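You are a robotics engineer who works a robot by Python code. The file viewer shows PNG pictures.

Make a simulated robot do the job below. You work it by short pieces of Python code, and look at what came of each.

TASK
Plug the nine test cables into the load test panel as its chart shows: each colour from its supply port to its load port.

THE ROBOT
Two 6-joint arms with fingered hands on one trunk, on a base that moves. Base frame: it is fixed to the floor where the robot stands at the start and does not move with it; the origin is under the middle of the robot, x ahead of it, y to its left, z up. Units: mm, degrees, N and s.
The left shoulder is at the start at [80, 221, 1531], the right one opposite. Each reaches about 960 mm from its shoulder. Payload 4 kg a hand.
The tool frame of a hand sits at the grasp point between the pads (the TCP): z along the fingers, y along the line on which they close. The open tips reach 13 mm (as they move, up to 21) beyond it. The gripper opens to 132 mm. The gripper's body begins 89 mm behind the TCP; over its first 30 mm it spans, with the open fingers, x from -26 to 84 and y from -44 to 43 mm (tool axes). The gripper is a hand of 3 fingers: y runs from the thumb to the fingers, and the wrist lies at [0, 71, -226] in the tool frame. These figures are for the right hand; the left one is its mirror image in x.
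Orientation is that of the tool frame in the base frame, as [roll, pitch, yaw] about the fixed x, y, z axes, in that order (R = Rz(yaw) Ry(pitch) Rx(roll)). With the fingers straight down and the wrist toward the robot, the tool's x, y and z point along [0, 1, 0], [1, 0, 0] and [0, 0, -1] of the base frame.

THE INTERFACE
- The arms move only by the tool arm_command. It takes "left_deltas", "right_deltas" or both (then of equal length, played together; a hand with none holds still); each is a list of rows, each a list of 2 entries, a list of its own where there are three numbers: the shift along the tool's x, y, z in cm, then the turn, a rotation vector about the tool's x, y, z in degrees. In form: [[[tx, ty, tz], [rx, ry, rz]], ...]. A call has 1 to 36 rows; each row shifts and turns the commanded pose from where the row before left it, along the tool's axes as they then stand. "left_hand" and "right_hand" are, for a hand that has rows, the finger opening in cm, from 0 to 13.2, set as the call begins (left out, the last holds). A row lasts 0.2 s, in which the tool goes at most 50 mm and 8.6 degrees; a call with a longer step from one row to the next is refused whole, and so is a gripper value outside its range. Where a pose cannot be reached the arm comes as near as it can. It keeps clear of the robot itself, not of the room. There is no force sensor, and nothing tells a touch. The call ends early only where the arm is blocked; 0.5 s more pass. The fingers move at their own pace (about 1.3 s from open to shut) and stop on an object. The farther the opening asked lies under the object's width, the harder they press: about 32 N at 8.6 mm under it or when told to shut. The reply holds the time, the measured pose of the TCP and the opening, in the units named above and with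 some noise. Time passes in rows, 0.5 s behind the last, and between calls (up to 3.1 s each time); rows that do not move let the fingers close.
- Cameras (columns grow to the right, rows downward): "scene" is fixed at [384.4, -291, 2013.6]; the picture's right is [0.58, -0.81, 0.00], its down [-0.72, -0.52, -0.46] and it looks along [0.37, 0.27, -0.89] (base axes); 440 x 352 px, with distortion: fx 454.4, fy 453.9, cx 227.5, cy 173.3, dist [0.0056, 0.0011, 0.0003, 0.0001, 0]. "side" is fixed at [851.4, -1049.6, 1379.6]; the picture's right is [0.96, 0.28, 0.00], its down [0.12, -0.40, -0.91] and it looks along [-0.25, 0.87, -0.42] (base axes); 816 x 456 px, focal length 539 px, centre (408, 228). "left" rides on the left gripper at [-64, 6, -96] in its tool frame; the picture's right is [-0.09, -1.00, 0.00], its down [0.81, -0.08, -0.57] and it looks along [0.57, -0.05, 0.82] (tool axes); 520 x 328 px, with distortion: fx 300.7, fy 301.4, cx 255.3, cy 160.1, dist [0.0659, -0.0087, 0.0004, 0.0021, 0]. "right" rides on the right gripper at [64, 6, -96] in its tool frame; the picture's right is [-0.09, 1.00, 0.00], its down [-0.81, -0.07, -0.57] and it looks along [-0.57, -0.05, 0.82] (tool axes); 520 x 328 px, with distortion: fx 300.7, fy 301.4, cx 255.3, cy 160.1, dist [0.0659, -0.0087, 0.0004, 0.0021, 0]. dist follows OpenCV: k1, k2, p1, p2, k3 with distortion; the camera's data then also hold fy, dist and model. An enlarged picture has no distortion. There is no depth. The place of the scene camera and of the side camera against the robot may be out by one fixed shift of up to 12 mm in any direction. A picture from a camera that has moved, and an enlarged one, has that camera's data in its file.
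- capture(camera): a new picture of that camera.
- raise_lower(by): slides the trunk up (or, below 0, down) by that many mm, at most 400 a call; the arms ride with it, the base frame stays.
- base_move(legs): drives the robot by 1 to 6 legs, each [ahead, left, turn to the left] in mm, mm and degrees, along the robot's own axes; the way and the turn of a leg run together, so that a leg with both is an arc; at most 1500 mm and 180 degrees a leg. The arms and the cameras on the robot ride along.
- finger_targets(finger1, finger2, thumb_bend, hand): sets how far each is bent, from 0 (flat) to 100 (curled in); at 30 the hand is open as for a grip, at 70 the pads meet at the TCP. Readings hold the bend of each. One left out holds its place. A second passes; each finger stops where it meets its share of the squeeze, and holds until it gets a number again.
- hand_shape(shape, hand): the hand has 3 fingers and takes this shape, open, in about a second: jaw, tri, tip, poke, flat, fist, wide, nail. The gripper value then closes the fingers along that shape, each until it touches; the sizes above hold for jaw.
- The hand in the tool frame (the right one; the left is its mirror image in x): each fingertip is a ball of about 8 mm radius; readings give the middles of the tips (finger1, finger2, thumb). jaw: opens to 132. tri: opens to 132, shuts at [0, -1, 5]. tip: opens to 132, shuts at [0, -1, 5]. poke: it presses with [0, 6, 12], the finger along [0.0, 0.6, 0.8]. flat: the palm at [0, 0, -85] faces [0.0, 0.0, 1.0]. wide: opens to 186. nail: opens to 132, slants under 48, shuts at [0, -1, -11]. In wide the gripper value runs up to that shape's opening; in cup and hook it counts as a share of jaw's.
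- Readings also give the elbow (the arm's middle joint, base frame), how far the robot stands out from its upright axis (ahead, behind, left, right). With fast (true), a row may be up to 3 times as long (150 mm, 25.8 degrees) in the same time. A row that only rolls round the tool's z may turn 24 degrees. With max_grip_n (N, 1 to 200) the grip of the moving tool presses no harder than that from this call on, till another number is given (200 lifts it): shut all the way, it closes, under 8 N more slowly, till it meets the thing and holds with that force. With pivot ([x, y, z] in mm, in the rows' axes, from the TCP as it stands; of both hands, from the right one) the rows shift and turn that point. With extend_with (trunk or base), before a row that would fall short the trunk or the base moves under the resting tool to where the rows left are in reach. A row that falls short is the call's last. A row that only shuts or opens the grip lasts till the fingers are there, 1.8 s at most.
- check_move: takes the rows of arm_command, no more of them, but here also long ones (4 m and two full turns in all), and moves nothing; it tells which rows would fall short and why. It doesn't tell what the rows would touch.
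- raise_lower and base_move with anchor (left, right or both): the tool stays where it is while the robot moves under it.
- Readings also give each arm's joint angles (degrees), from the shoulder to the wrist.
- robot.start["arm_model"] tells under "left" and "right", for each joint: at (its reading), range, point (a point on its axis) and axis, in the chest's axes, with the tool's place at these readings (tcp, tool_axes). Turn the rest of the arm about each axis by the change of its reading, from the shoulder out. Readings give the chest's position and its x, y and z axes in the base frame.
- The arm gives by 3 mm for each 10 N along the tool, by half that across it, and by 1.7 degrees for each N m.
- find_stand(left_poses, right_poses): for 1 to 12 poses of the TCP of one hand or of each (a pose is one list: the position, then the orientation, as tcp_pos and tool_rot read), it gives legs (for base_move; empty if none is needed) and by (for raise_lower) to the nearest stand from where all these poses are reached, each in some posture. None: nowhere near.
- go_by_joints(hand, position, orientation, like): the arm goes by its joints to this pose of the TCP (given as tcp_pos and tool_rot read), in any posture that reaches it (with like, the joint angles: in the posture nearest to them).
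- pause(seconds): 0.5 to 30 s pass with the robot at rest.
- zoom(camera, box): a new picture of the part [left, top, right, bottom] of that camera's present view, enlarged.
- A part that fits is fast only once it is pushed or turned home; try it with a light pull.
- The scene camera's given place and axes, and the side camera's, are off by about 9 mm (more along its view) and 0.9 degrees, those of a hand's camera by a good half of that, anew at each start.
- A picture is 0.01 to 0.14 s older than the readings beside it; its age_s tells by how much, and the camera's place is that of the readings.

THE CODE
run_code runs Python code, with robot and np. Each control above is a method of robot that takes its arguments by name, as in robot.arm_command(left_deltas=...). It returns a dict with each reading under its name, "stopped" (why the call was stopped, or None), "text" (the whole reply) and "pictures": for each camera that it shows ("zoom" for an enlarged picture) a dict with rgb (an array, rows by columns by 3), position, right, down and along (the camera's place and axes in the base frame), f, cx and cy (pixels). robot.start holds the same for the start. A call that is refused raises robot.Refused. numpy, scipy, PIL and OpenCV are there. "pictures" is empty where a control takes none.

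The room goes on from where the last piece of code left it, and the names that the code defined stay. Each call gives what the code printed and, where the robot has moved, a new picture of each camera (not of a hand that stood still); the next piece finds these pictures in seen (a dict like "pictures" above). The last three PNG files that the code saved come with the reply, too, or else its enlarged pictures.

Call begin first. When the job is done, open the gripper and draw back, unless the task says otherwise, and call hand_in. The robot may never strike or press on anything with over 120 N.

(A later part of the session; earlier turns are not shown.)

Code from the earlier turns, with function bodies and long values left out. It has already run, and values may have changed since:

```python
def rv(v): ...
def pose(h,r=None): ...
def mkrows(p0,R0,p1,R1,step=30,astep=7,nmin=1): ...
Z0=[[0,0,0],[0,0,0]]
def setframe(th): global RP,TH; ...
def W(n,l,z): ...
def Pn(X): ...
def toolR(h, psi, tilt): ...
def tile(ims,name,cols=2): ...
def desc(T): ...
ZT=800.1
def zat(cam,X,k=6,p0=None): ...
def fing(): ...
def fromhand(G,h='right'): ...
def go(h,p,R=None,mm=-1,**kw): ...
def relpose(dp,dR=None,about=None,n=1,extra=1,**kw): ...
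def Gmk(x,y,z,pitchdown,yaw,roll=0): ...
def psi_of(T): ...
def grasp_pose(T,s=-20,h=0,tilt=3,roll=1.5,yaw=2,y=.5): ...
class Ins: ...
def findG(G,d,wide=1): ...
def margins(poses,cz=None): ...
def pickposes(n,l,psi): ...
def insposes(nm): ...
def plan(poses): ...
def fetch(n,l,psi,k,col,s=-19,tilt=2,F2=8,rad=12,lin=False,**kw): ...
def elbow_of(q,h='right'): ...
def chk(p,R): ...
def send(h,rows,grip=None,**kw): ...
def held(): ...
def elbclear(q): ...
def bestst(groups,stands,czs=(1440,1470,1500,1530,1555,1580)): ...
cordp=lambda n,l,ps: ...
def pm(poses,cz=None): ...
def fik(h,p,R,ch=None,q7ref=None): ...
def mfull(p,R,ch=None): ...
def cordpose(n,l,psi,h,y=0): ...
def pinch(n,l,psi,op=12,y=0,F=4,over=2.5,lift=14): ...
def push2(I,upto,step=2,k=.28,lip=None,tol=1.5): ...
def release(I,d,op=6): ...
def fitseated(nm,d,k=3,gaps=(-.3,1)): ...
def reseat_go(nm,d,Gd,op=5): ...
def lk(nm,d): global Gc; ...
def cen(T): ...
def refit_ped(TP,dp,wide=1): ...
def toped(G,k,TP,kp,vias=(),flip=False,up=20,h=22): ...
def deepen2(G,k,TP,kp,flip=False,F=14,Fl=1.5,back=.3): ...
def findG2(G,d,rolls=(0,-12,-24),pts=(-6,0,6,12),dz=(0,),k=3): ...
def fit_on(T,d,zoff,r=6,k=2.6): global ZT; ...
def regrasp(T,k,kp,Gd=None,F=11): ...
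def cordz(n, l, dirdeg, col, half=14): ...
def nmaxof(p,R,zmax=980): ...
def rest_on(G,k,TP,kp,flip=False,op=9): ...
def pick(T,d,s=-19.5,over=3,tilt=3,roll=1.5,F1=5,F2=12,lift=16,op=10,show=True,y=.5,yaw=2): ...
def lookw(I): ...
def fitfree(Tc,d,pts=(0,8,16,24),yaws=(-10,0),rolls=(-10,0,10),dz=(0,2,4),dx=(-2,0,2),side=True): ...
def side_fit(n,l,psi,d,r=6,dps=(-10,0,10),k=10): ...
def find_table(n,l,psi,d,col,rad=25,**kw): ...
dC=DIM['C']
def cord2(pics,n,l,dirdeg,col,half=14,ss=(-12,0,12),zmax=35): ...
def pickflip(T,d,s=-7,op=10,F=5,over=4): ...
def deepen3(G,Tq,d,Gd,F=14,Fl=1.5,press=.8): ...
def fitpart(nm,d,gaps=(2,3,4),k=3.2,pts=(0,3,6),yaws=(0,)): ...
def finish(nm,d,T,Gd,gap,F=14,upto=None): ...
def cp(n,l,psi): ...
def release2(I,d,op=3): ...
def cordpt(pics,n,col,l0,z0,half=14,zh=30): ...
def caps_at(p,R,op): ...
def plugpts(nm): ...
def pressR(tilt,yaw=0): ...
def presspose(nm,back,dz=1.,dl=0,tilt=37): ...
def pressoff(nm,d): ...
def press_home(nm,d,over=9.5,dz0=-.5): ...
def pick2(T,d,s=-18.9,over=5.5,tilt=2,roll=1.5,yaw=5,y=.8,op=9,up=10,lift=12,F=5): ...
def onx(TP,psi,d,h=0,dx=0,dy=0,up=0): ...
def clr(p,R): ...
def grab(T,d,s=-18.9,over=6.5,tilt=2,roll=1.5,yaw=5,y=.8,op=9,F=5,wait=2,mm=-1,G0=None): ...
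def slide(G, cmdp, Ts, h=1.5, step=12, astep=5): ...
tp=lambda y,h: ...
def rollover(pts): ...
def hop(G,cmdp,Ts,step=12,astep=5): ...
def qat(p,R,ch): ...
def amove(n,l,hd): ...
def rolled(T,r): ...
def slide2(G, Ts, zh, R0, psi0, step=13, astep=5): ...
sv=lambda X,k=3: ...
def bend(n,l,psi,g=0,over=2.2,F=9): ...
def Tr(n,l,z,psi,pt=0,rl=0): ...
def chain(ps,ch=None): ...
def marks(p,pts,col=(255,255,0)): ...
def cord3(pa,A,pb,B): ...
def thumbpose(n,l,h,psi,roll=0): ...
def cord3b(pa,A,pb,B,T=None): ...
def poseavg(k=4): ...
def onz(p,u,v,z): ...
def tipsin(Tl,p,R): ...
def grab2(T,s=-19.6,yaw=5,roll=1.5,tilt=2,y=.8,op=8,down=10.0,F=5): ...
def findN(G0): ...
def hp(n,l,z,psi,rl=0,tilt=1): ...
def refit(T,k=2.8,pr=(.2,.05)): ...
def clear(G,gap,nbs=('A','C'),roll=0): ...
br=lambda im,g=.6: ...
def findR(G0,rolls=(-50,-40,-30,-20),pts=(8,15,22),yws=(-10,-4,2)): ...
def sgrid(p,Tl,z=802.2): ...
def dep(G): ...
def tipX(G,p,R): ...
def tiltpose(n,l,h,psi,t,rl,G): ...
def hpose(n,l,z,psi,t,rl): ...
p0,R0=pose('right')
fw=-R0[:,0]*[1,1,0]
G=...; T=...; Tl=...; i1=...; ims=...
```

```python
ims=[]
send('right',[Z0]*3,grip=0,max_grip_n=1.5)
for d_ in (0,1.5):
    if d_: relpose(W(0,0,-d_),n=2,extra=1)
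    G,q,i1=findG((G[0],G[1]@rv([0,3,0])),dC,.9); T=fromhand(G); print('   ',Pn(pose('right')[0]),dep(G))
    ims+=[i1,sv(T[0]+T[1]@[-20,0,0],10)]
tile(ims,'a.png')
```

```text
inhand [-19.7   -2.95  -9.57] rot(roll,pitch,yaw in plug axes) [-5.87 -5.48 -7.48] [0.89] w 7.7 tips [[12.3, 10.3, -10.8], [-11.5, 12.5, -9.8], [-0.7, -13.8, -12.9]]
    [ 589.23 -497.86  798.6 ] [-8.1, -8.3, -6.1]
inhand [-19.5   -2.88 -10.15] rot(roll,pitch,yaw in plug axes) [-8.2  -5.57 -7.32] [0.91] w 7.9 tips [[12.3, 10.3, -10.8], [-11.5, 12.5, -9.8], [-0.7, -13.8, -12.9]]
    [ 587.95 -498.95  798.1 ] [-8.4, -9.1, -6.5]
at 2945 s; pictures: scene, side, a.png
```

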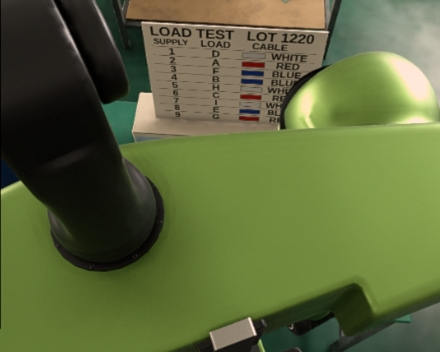

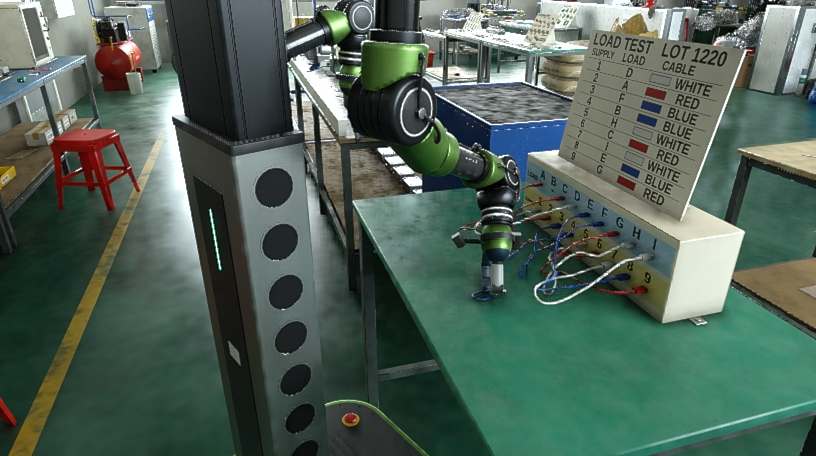

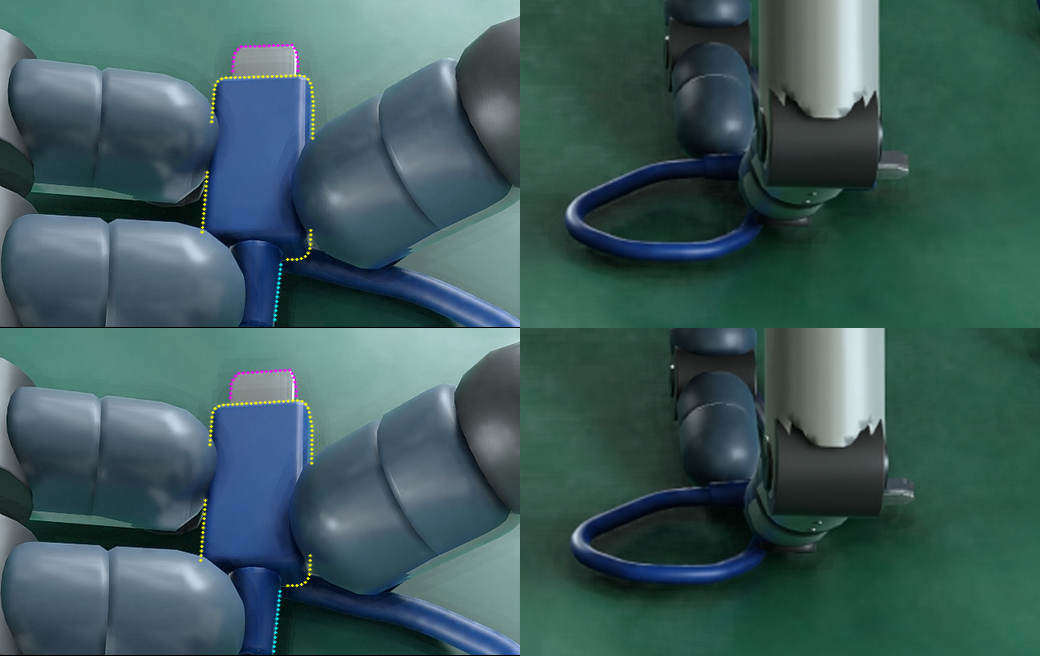

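```python
send('right',[Z0]*2,grip=0,max_grip_n=3)
relpose(W(0,0,4.5),n=3)
p0,R0=pose('right'); fw=-R0[:,0]*[1,1,0]
relpose(3*fw,rv([0,0,-7]),p0,n=4); send('right',[Z0])
G,q,i1=findG(G,dC,.7); T=fromhand(G); print(desc(T),Pn(pose('right')[0]),dep(G))
Tl=(T[0]*[1,1,0]+[0,0,ZT+3.25],RP@rv([0,0,psi_of(T)])); print(tipsin(Tl,*pose('right')))
tile([i1,sv(T[0]+T[1]@[-20,0,0],10),sgrid(zat('right',T[0]+T[1]@[-24,0,0],1.6),Tl)],'a.png')
```

```text
inhand [-19.67  -2.93  -9.49] rot(roll,pitch,yaw in plug axes) [-5.19 -5.86 -7.62] [0.95] w 7.2 tips [[12.3, 10.3, -10.8], [-11.5, 12.5, -9.8], [0.4, -12.3, -12.2]]
pos [ 607.23 -510.66  809.46] yaw -33.1 pitch(up+) 6.3 roll -6.1 [ 590.72 -499.63  799.9 ] [-8.0, -8.0, -5.8]
[array([-33.4,   9.1,  10.4]), array([-10. ,  14.3,   9.3]), array([-18.7, -11.8,  12.3])]
at 2948 s; pictures: scene, right, side, a.png
```

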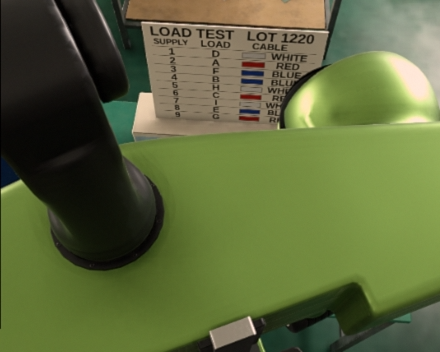

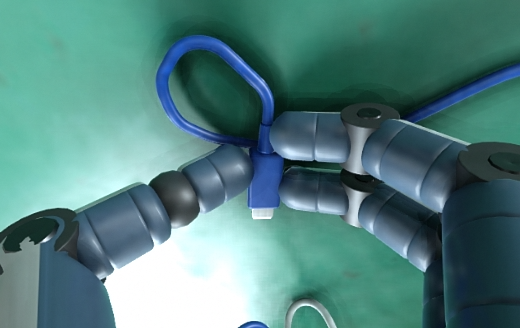

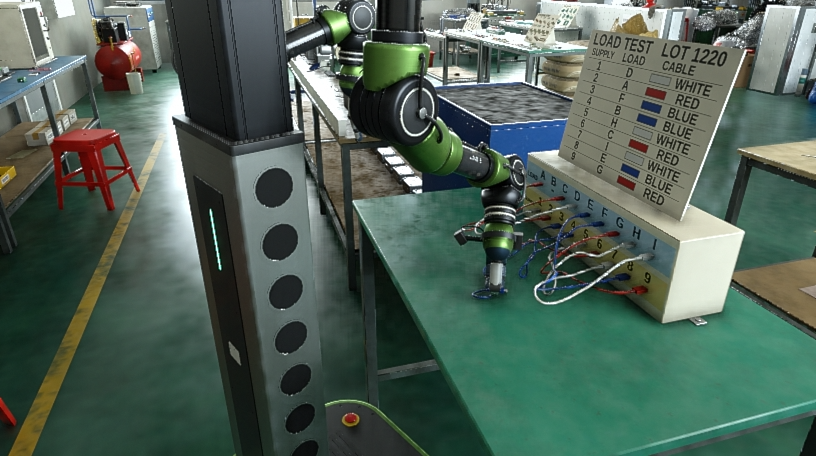

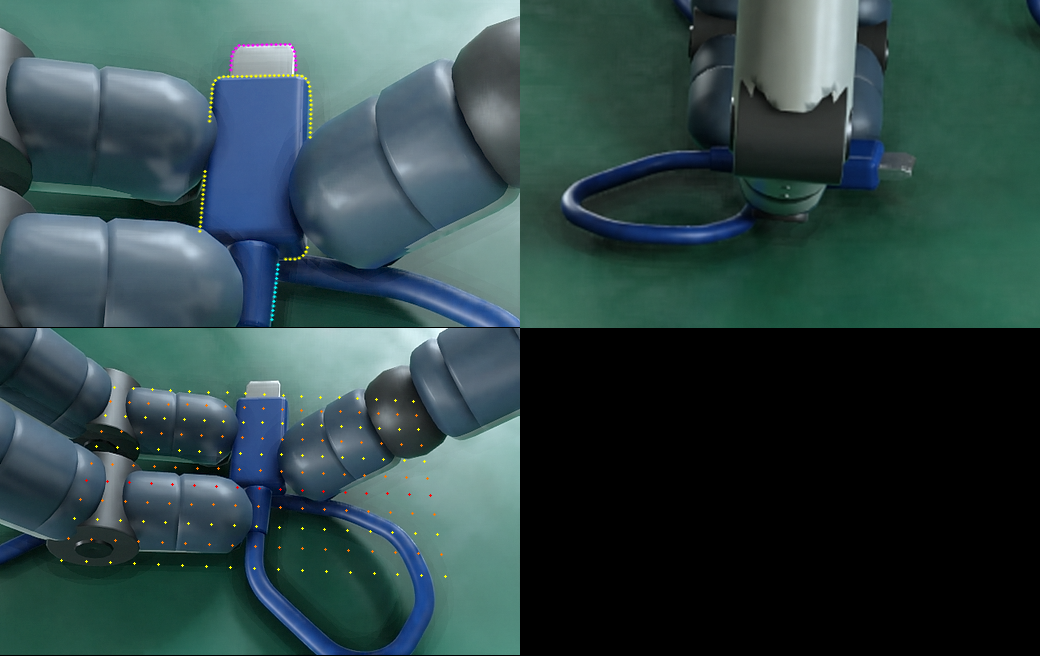

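```python
relpose(W(0,0,4.5),n=3)
p0,R0=pose('right'); fw=-R0[:,0]*[1,1,0]
relpose(3*fw,rv([0,0,-4]),p0,n=3); relpose(W(0,0,-3.5),n=3); send('right',[Z0])
G,q,i1=findG(G,dC,.7); T=fromhand(G); print(desc(T),Pn(pose('right')[0]),dep(G))
Tl=(T[0]*[1,1,0]+[0,0,ZT+3.25],RP@rv([0,0,psi_of(T)])); print(tipsin(Tl,*pose('right')))
tile([i1,sv(T[0]+T[1]@[-20,0,0],10),sgrid(zat('right',T[0]+T[1]@[-24,0,0],1.6),Tl)],'a.png')
```

```text
inhand [-20.54  -3.    -8.38] rot(roll,pitch,yaw in plug axes) [-7.58 -9.09 -8.54] [0.93] w 7.2 tips [[12.3, 10.3, -10.8], [-11.5, 12.5, -9.8], [0.4, -12.3, -12.2]]
pos [ 609.02 -515.13  810.21] yaw -37.7 pitch(up+) 9.7 roll -8.4 [ 592.6  -502.46  801.8 ] [-6.0, -5.9, -2.5]
[array([-34.3,   8.8,  12.3]), array([-11. ,  14.2,  11.2]), array([-19.5, -11.9,  14.2])]
at 2951 s; pictures: scene, right, side, a.png
```

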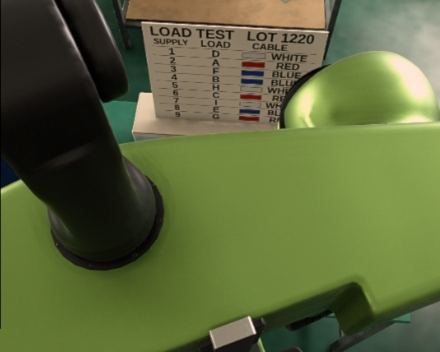

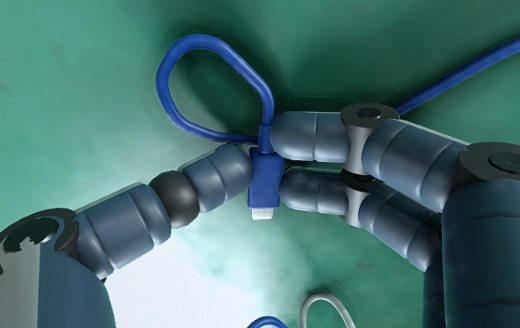

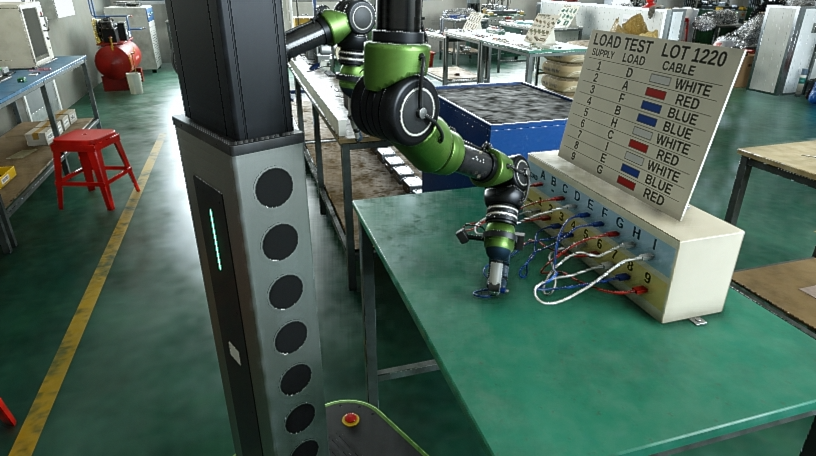

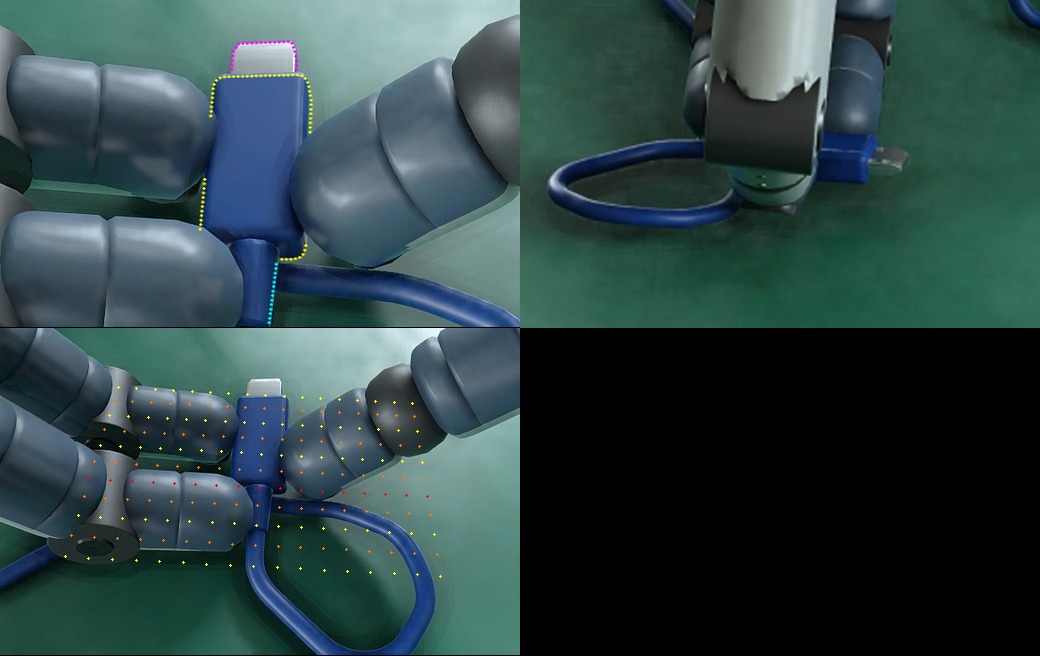

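```python
ims=[]
relpose(W(0,0,-2),n=2,extra=0)
send('right',[Z0]*2,grip=0,max_grip_n=1)
G=Gmk(-19.7,-2.9,-9.4,-5,-7.6,-6)
for d_ in (2,2):
    relpose(W(0,0,-d_),n=2,extra=1)
    G,q,i1=findG((G[0],G[1]@rv([0,2,0])),dC,.8); T=fromhand(G); print('   ',Pn(pose('right')[0]),dep(G))
    ims+=[i1,sv(T[0]+T[1]@[-20,0,0],10)]
tile(ims,'a.png')
```

```text
inhand [-20.15  -3.69  -8.91] rot(roll,pitch,yaw in plug axes) [-0.43 -4.1  -8.76] [0.97] w 7.3 tips [[11.3, 10.0, -11.5], [-12.0, 10.3, -10.9], [0.4, -12.3, -12.2]]
    [ 593.91 -500.57  799.4 ] [-8.2, -7.6, -6.5]
inhand [-20.02  -3.25 -10.12] rot(roll,pitch,yaw in plug axes) [-7.9  -3.54 -8.67] [0.96] w 7.3 tips [[12.4, 10.9, -10.9], [-12.4, 12.2, -10.3], [0.4, -12.3, -12.2]]
    [ 593.47 -500.89  797.9 ] [-8.6, -9.6, -7.5]
at 2956 s; pictures: scene, right, side, a.png
```

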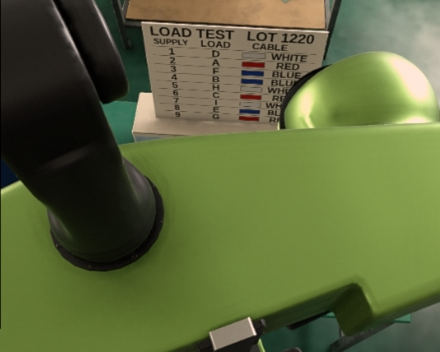

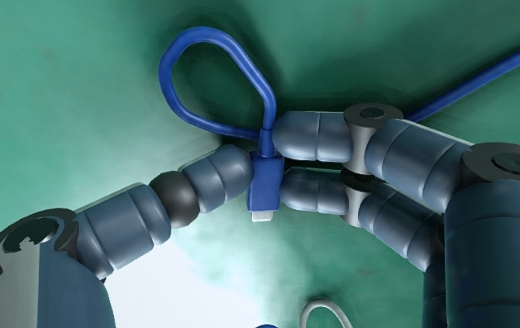

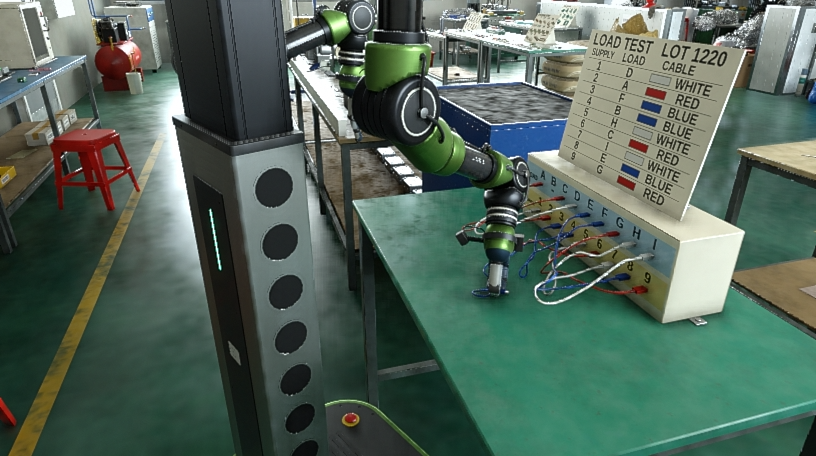

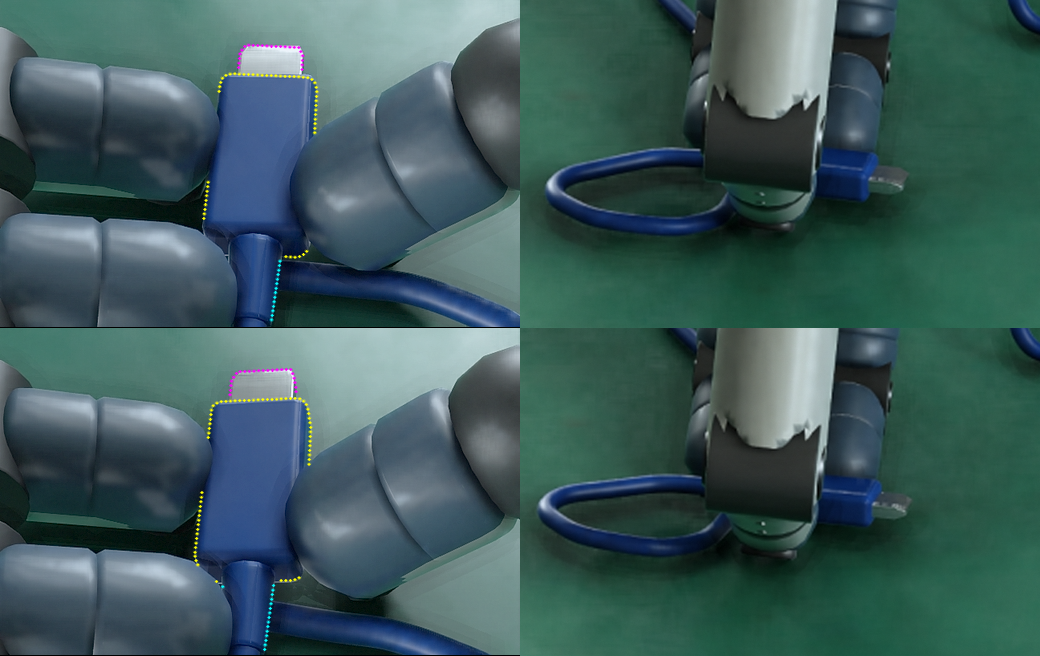

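```python
send('right',[Z0]*2,grip=0,max_grip_n=3)
relpose(W(0,0,9),n=4)
p0,R0=pose('right'); fw=-R0[:,0]*[1,1,0]
relpose(-5*fw,rv([0,0,13]),p0,n=5); relpose(W(0,0,-3.5),n=3); send('right',[Z0])
G,q,i1=findG(G,dC,.7); T=fromhand(G); print(desc(T),Pn(pose('right')[0]),dep(G))
Tl=(T[0]*[1,1,0]+[0,0,ZT+3.25],RP@rv([0,0,psi_of(T)])); print(tipsin(Tl,*pose('right')))
tile([i1,sv(T[0]+T[1]@[-20,0,0],10),sgrid(zat('right',T[0]+T[1]@[-24,0,0],1.6),Tl)],'a.png')
```

```text
inhand [-20.05  -3.06 -10.44] rot(roll,pitch,yaw in plug axes) [-9.08 -5.09 -8.2 ] [0.96] w 7.9 tips [[12.4, 10.9, -10.9], [-11.3, 11.9, -11.1], [1.1, -12.8, -13.2]]
pos [ 608.27 -507.73  811.25] yaw -24.8 pitch(up+) 6.0 roll -10.2 [ 589.96 -499.15  800.7 ] [-8.6, -9.5, -6.9]
[array([-34. ,   9.5,  11.2]), array([-10.7,  13.7,  11.4]), array([-19.7, -12.4,  14.1])]
at 2960 s; pictures: scene, right, side, a.png
```

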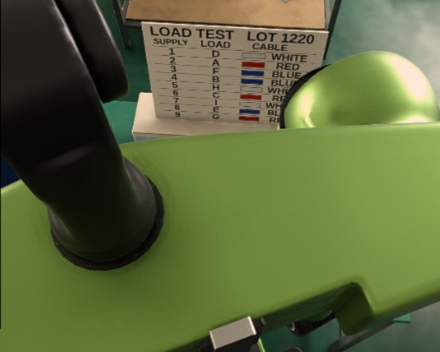

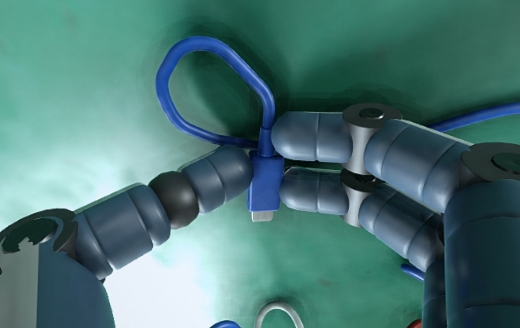

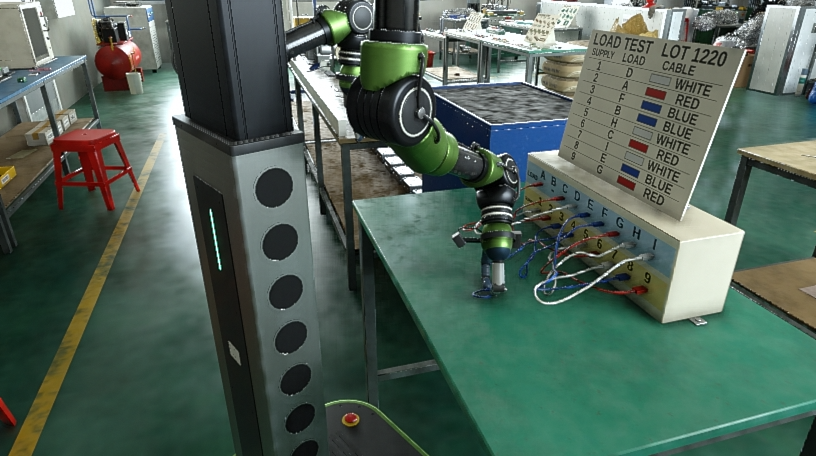

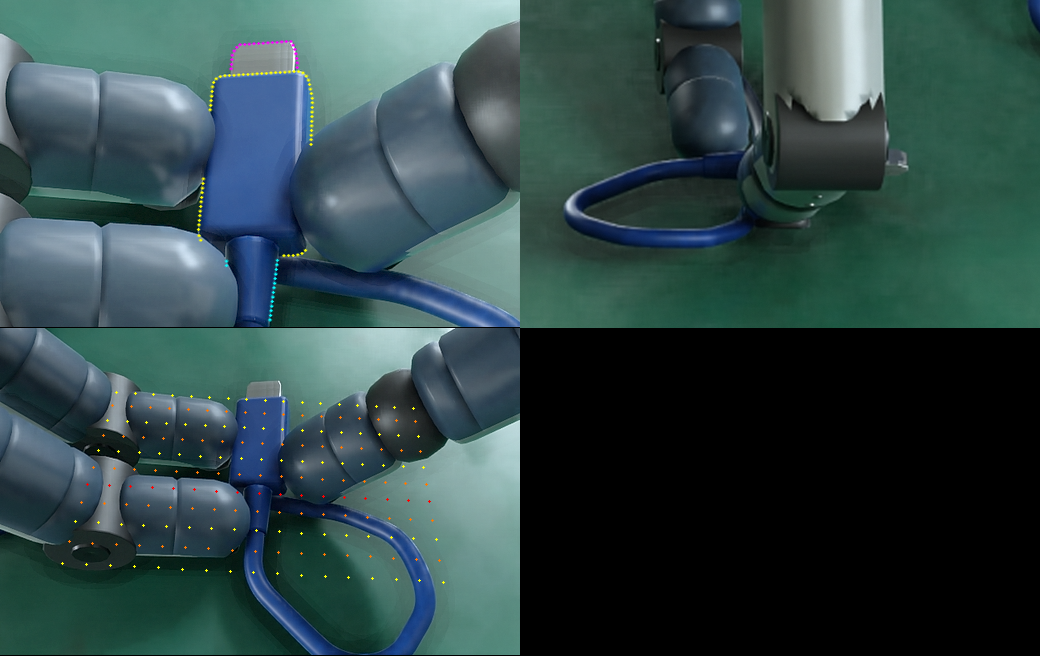

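```python
send('right',[Z0]*2,grip=0,max_grip_n=1)
send('right',[Z0]*4,grip=16.5,max_grip_n=200); print(fing())
Tc=(Tl[0]+[0,0,.5],Tl[1]@rv([0,8,0]))
T,ims=fitfree(Tc,dC,pts=(-3,2,8),yaws=(-5,0,5),rolls=(-4,4),dz=(-1,1),dx=(-2,0,2))
Tl=(T[0]*[1,1,0]+[0,0,ZT+3.25],RP@rv([0,0,psi_of(T)])); print(tipsin(Tl,*pose('right')))
tile(ims+[sgrid(zat('right',T[0]+T[1]@[-24,0,0],1.8),Tl)],'a.png')
```

```text
w 15.7 tips [[11.9, 15.8, -10.7], [-11.9, 16.3, -10.3], [-0.3, -17.8, -12.7]]
hand pos [ 605.64 -511.17  804.85] yaw -33.7 pitch(up+) -6.0 roll 1.7 [0.3] inhand [-18.55  -6.96  -3.94] rot(roll,pitch,yaw in plug axes) [  3.98   6.07 -16.47]
side pos [ 606.96 -505.82  804.51] yaw -5.6 pitch(up+) -15.8 roll 12.2 [0.42] inhand [-18.22  -1.45  -3.74] rot(roll,pitch,yaw in plug axes) [11.96 16.93  9.98]
[array([-35.7,  13.3,  10.9]), array([-13. ,  20.6,  10.5]), array([-14.5, -15.4,  13.8])]
at 2962 s; pictures: scene, right, side, a.png
```

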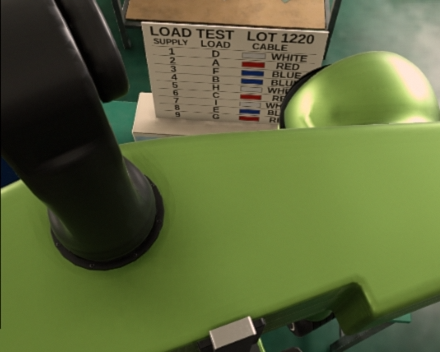

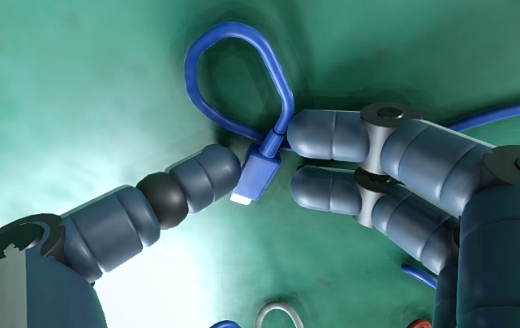

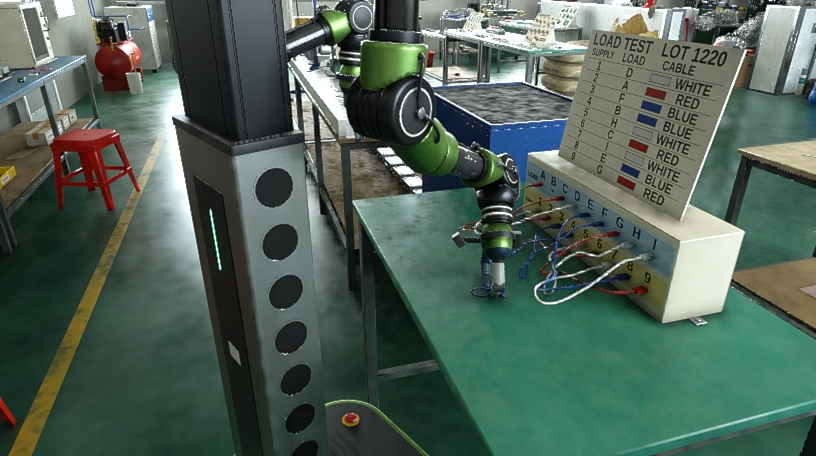

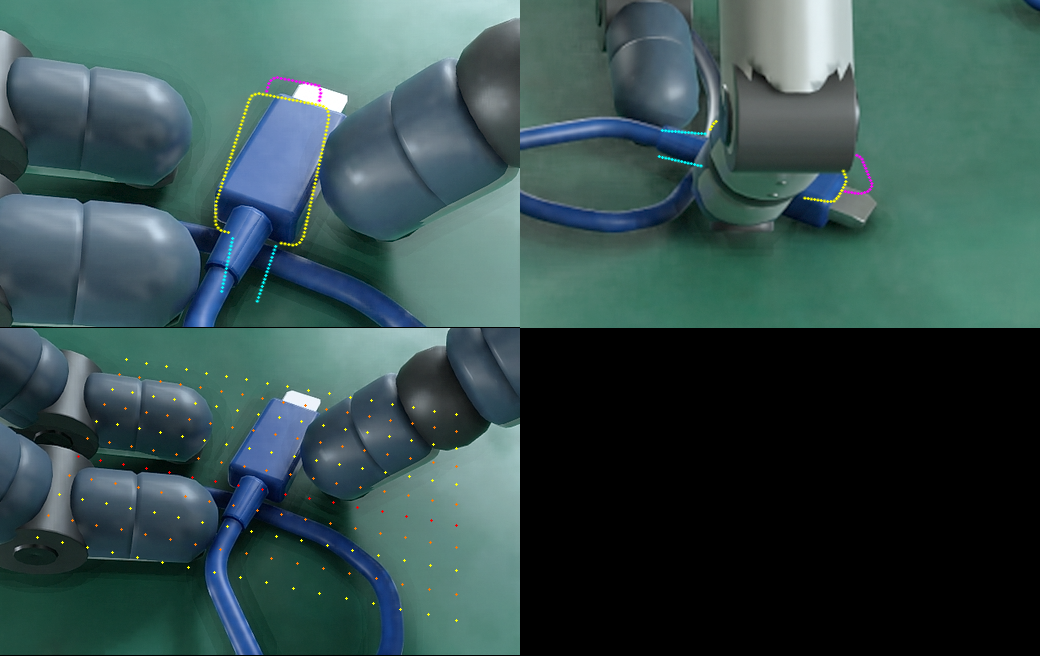

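```python
send('right',[Z0]*2,grip=21); relpose(W(0,0,12),n=4)
p0,R0=pose('right'); go('right',W(590,-500,813),toolR('right',-38,0)@rv([1.2,0,0]),step=6,astep=4); send('right',[Z0]*2)
Tc=Tr(604,-514,803.4,-46,-9)
T,ims=fitfree(Tc,dC,pts=(-2,3),yaws=(-8,-4,0,4,8),rolls=(-4,4),dz=(-1,1),dx=(-3,0,3))
Tl=(T[0]*[1,1,0]+[0,0,ZT+3.25],RP@rv([0,0,psi_of(T)])); print(tipsin(Tl,*pose('right')))
tile(ims+[sgrid(zat('right',T[0]+T[1]@[-24,0,0],1.8),Tl)],'a.png')
```

```text
hand pos [ 603.23 -515.94  801.57] yaw -49.0 pitch(up+) -5.9 roll -0.6 [1.0] inhand [-20.38  -5.88  11.02] rot(roll,pitch,yaw in plug axes) [  1.17   5.99 -11.18]
side pos [ 603.9  -512.66  801.45] yaw -48.9 pitch(up+) -6.1 roll -0.7 [0.97] inhand [-18.9   -2.88  11.07] rot(roll,pitch,yaw in plug axes) [  1.07   6.17 -11.13]
[array([-36.4,  17.8,  21.6]), array([-12.2,  22.7,  21.6]), array([-17.3, -15.7,  24.3])]
at 2966 s; pictures: scene, right, side, a.png
```

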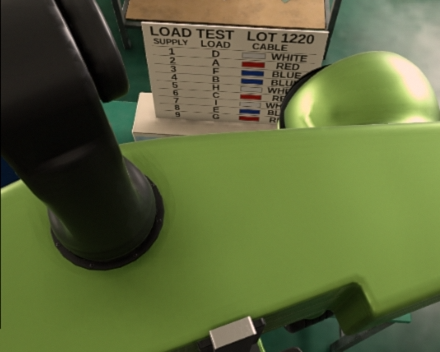

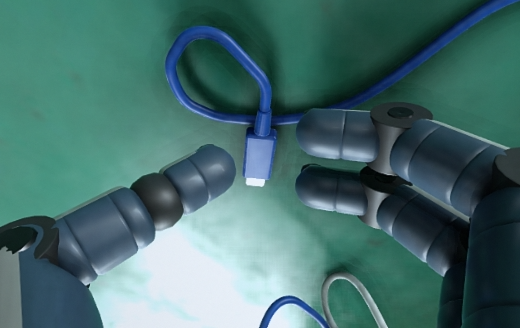

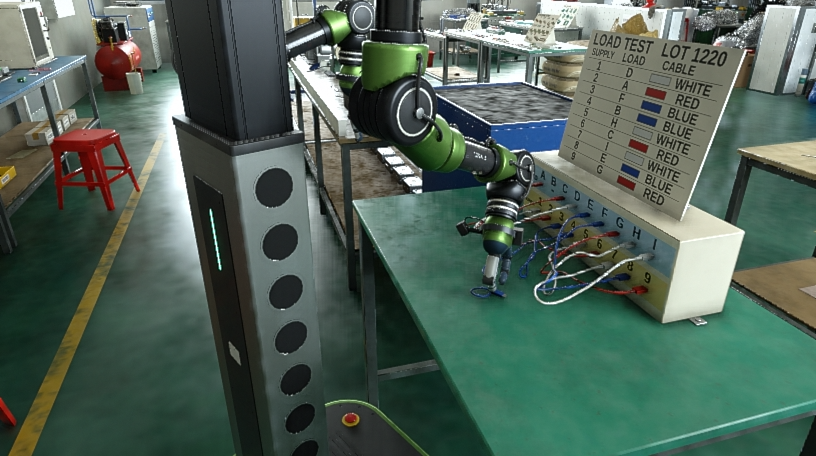

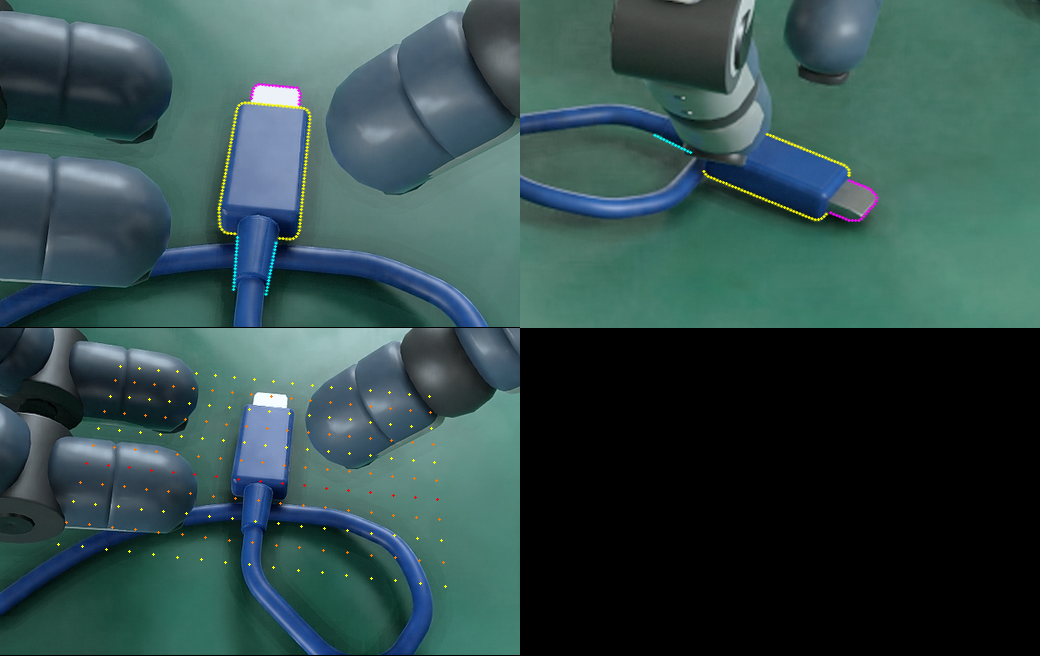

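```python
GP=dict(s=-21.6,tilt=-1,roll=1.0,yaw=18,y=-.3)
ps=[grasp_pose(Tl,h=h,**GP) for h in (8,-2)]; print(chain(ps))
go('right',*ps[0],step=4,astep=3,grip=17.8); send('right',[Z0]*2)
T,q,i0=refit(T); Tl=(T[0]*[1,1,0]+[0,0,ZT+3.25],RP@rv([0,0,psi_of(T)]))
p,R=grasp_pose(Tl,h=-2.2,**GP); CMD=(p,R); print(tipsin(Tl,p,R))
go('right',p,R,step=3); send('right',[Z0]*2)
print(Pn(pose('right')[0]),fing())
T,q,i1=refit(T); Tl=(T[0]*[1,1,0]+[0,0,ZT+3.25],RP@rv([0,0,psi_of(T)])); print(tipsin(Tl,*pose('right')))
tile([i0,i1,sv(T[0]+T[1]@[-14,0,0],10),sgrid(zat('right',T[0]+T[1]@[-24,0,0],1.8),Tl)],'a.png')
```

```text
[11, 13]
pos [ 602.97 -515.34  802.78] yaw -49.4 pitch(up+) -6.2 roll 0.6 [0.96] inhand [-20.71  -5.02   3.9 ] rot(roll,pitch,yaw in plug axes) [  2.5    5.34 -18.26]
[array([-38.2,  12.2,   6.9]), array([-15.5,  19.8,   5.9]), array([-16.5, -17.5,   8.2])]
[ 589.67 -499.79  798.2 ] w 18.7 tips [[12.1, 16.9, -11.2], [-11.9, 17.1, -10.6], [-0.6, -18.2, -13.6]]
pos [ 604.36 -516.23  803.31] yaw -50.0 pitch(up+) -6.3 roll -0.0 [0.94] inhand [-21.02  -6.56  -5.23] rot(roll,pitch,yaw in plug axes) [  2.3    5.75 -18.74]
[array([-38.9,  11.6,   9.1]), array([-16.2,  19.6,   8.2]), array([-15.5, -17.4,  12.1])]
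at 2970 s; pictures: scene, right, side, a.png
```

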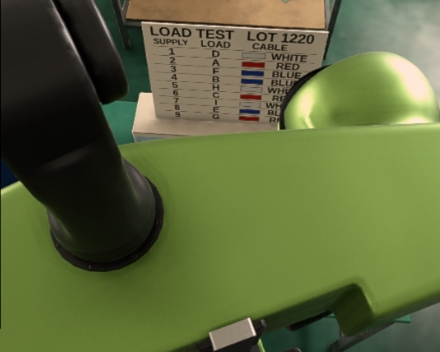

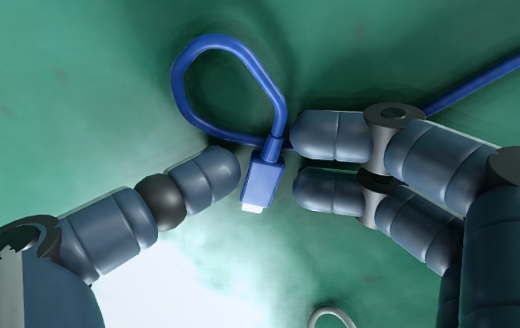

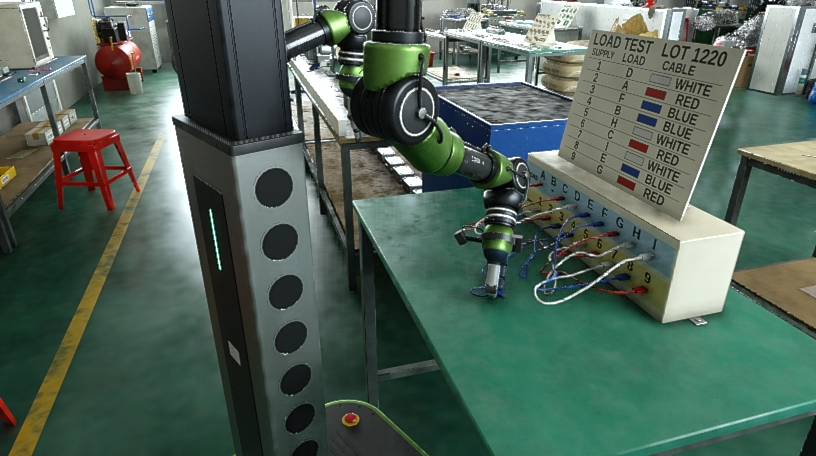

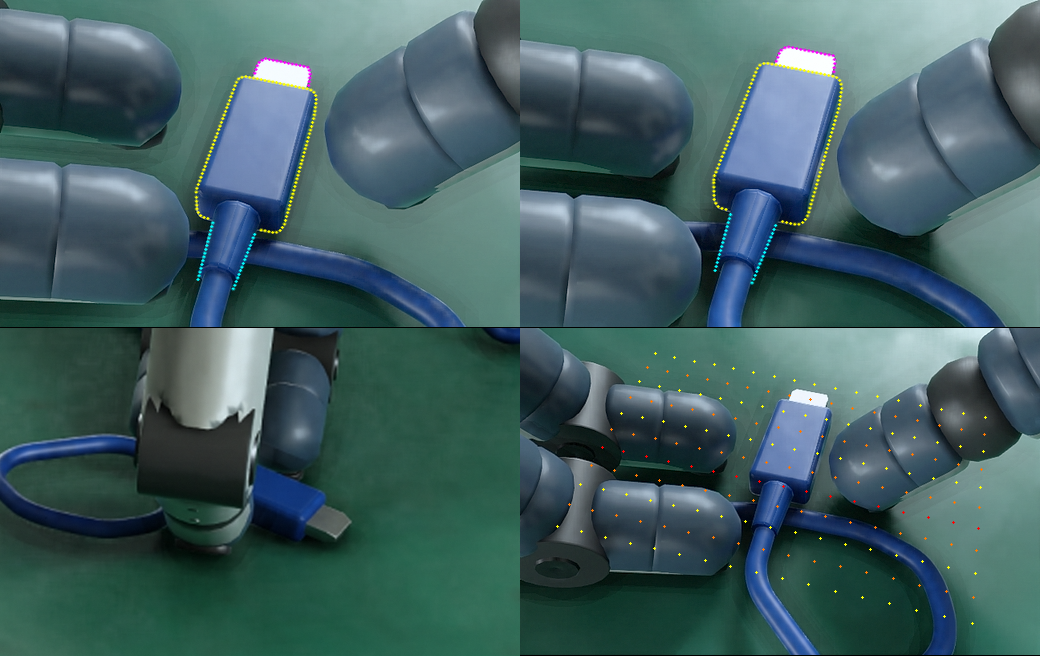

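```python
send('right',[Z0],grip=0,max_grip_n=4); send('right',[Z0]*3)
print(Pn(pose('right')[0]),fing())
G,q,i0=findG(Gmk(-21,-2.7,-5.6,6,-7.5,2),dC,1); print(dep(G))
p0,R0=pose('right')
send('right',mkrows(np.array([p0[0],p0[1],CMD[0][2]]),R0,p0+[0,0,7],R0,step=2.5)+[Z0]*2)
G,q,i1=findG(G,dC,.8); T=fromhand(G); print(desc(T),Pn(pose('right')[0]),dep(G))
tile([i0,i1,sv(T[0]+T[1]@[-14,0,0],10)],'a.png')
```

```text
[ 588.56 -499.68  798.3 ] w 7.9 tips [[12.2, 10.5, -11.1], [-11.9, 12.5, -11.1], [0.7, -12.6, -13.6]]
inhand [-22.71  -3.51  -6.54] rot(roll,pitch,yaw in plug axes) [-6.04  4.18 -8.34] [0.94] w 7.9 tips [[12.2, 10.5, -11.1], [-11.9, 12.5, -11.1], [0.7, -12.6, -13.6]]
[-6.7, -8.6, -8.6]
inhand [-22.71  -3.08  -5.35] rot(roll,pitch,yaw in plug axes) [-5.04  5.49 -7.67] [0.95] w 6.8 tips [[12.6, 10.9, -10.7], [-11.9, 12.5, -11.1], [0.6, -12.6, -12.2]]
pos [ 608.36 -512.41  808.78] yaw -39.0 pitch(up+) -5.8 roll -6.4 [ 590.37 -498.11  803.7 ] [-5.9, -7.8, -8.4]
at 2973 s; pictures: scene, right, side, a.png
```

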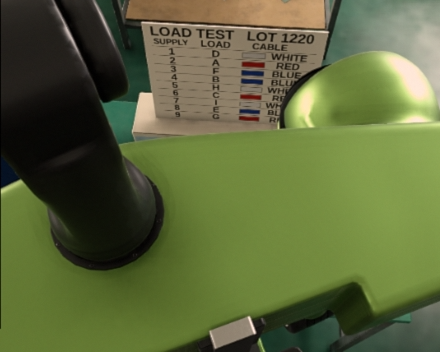

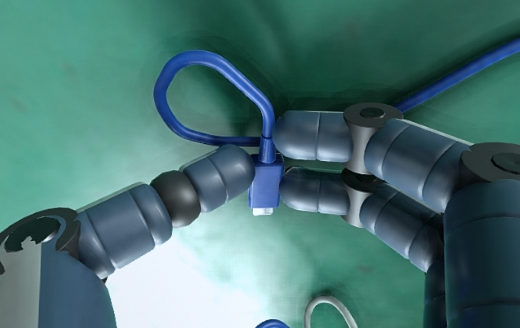

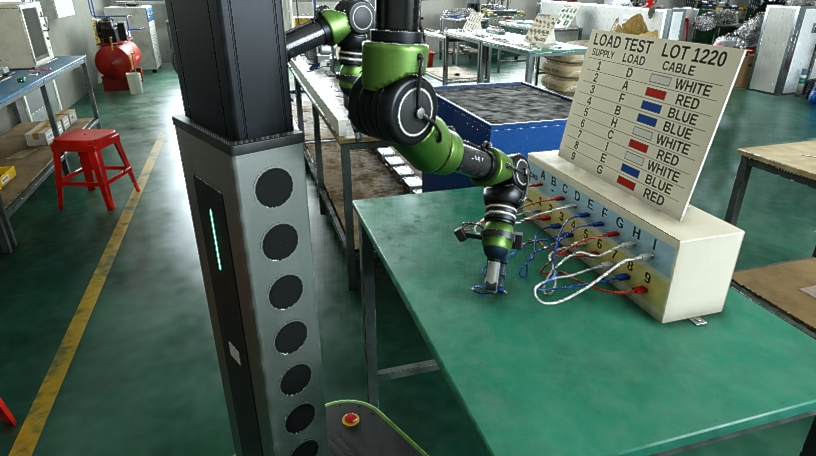

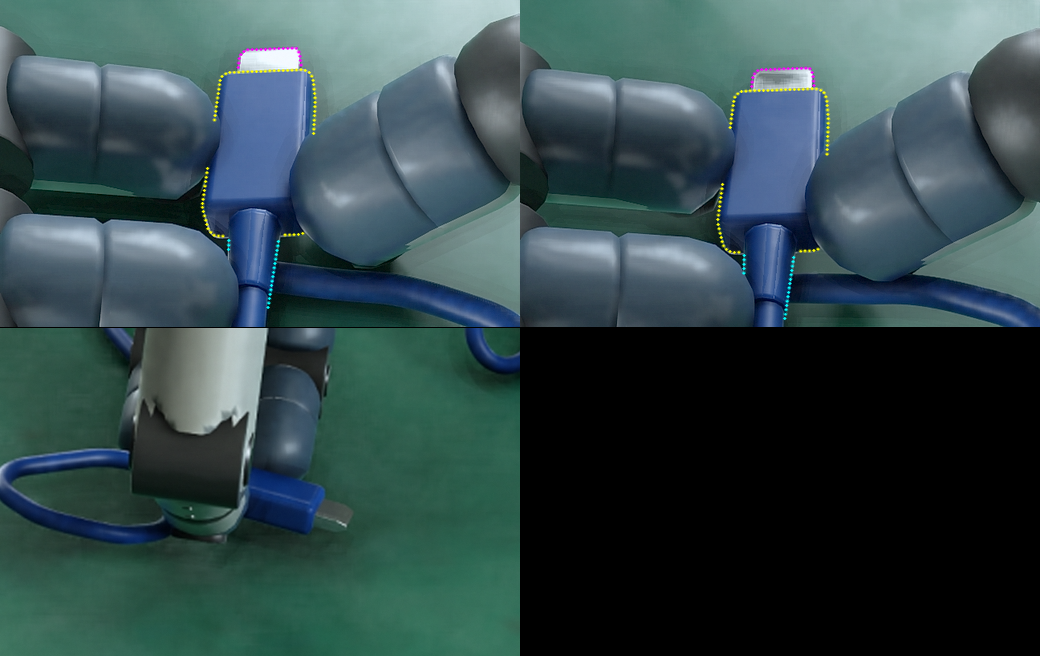

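```python
pa=zat('side',W(640,-310,810),7); pb=zat('side',W(670,-470,815),7)
tile([pa['rgb'],pb['rgb']],'a.png',1)
PA,PB=pa,pb
```

```text
at 2973 s; pictures: a.png
```

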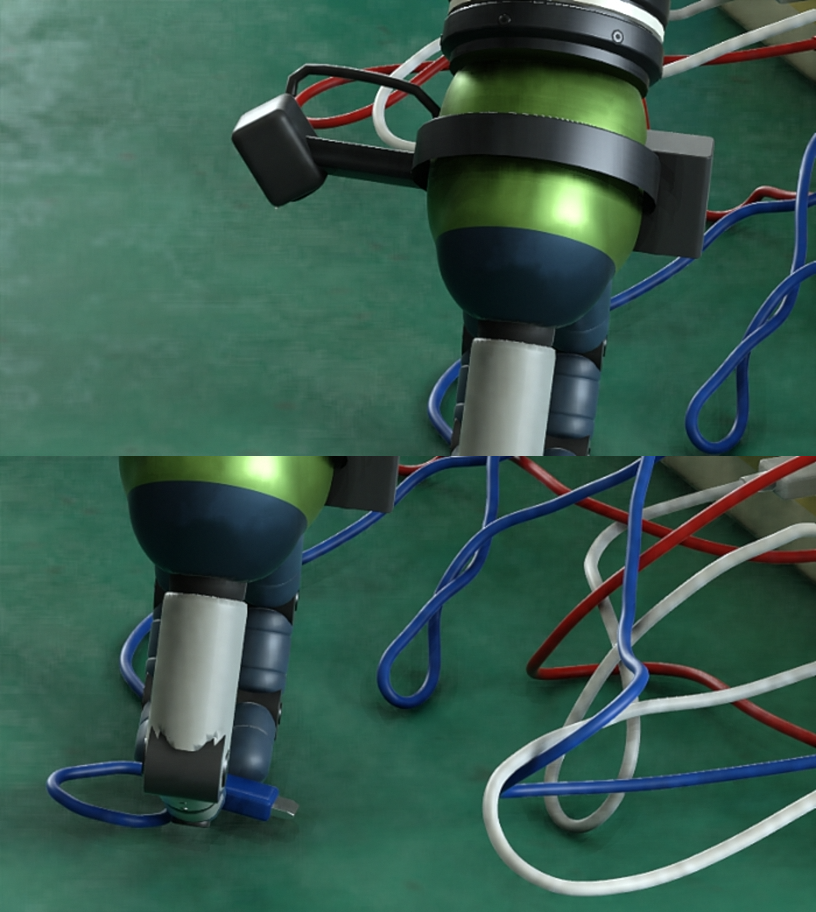

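```python
ps=[tiltpose(604,-509,12,-30,-10,0,G),tiltpose(590,-503,8,-27,-22,0,G),tiltpose(584,-500,3.5,-26,-31,0,G)]
print(chain(ps))
for p,R in ps: go('right',p,R,step=6,astep=3.5)
send('right',[Z0])
G,q,i1=findG(G,dC,.8); T=fromhand(G); print(desc(T),Pn(pose('right')[0]),dep(G),Pn(tipX(G,*pose('right'))))
ims=[i1,sv(T[0]+T[1]@[-10,0,0],10)]
p0,R0=pose('right')
if q>.8:
  for d_ in (5.5,2):
    relpose(R0[:,2]*d_,n=2,extra=1)
    G,q,i1=findG(G,dC,.8); print('   ',Pn(pose('right')[0]),dep(G),Pn(tipX(G,*pose('right')))); ims+=[i1,sv(fromhand(G)[0]+fromhand(G)[1]@[-10,0,0],10)]
tile(ims,'a.png')
```

```text
[10, 7, 6]
inhand [-22.21  -3.04  -5.92] rot(roll,pitch,yaw in plug axes) [-5.61  5.45 -7.55] [0.93] w 6.8 tips [[12.6, 10.9, -10.7], [-11.9, 12.5, -11.1], [0.6, -12.6, -12.2]]
pos [ 580.1  -496.47  811.48] yaw -35.8 pitch(up+) -36.1 roll -10.9 [ 561.65 -484.04  818.  ] [-6.3, -8.4, -8.8] [ 583.51 -499.21  806.77]
inhand [-22.1   -3.04  -6.05] rot(roll,pitch,yaw in plug axes) [-5.55  5.66 -7.55] [0.95] w 6.8 tips [[12.6, 10.9, -10.7], [-11.9, 12.5, -11.1], [0.6, -12.6, -12.2]]
    [ 559.59 -483.57  811.6 ] [-6.5, -8.6, -9.1] [ 581.4  -498.73  800.53]
inhand [-22.19  -3.12  -6.66] rot(roll,pitch,yaw in plug axes) [-6.03  4.16 -7.86] [0.96] w 6.8 tips [[12.6, 10.9, -10.7], [-11.9, 12.5, -11.1], [0.6, -12.6, -12.2]]
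    [ 558.3  -482.99  810.6 ] [-6.8, -8.7, -8.7] [ 580.52 -498.49  800.12]
at 2978 s; pictures: scene, right, side, a.png
```

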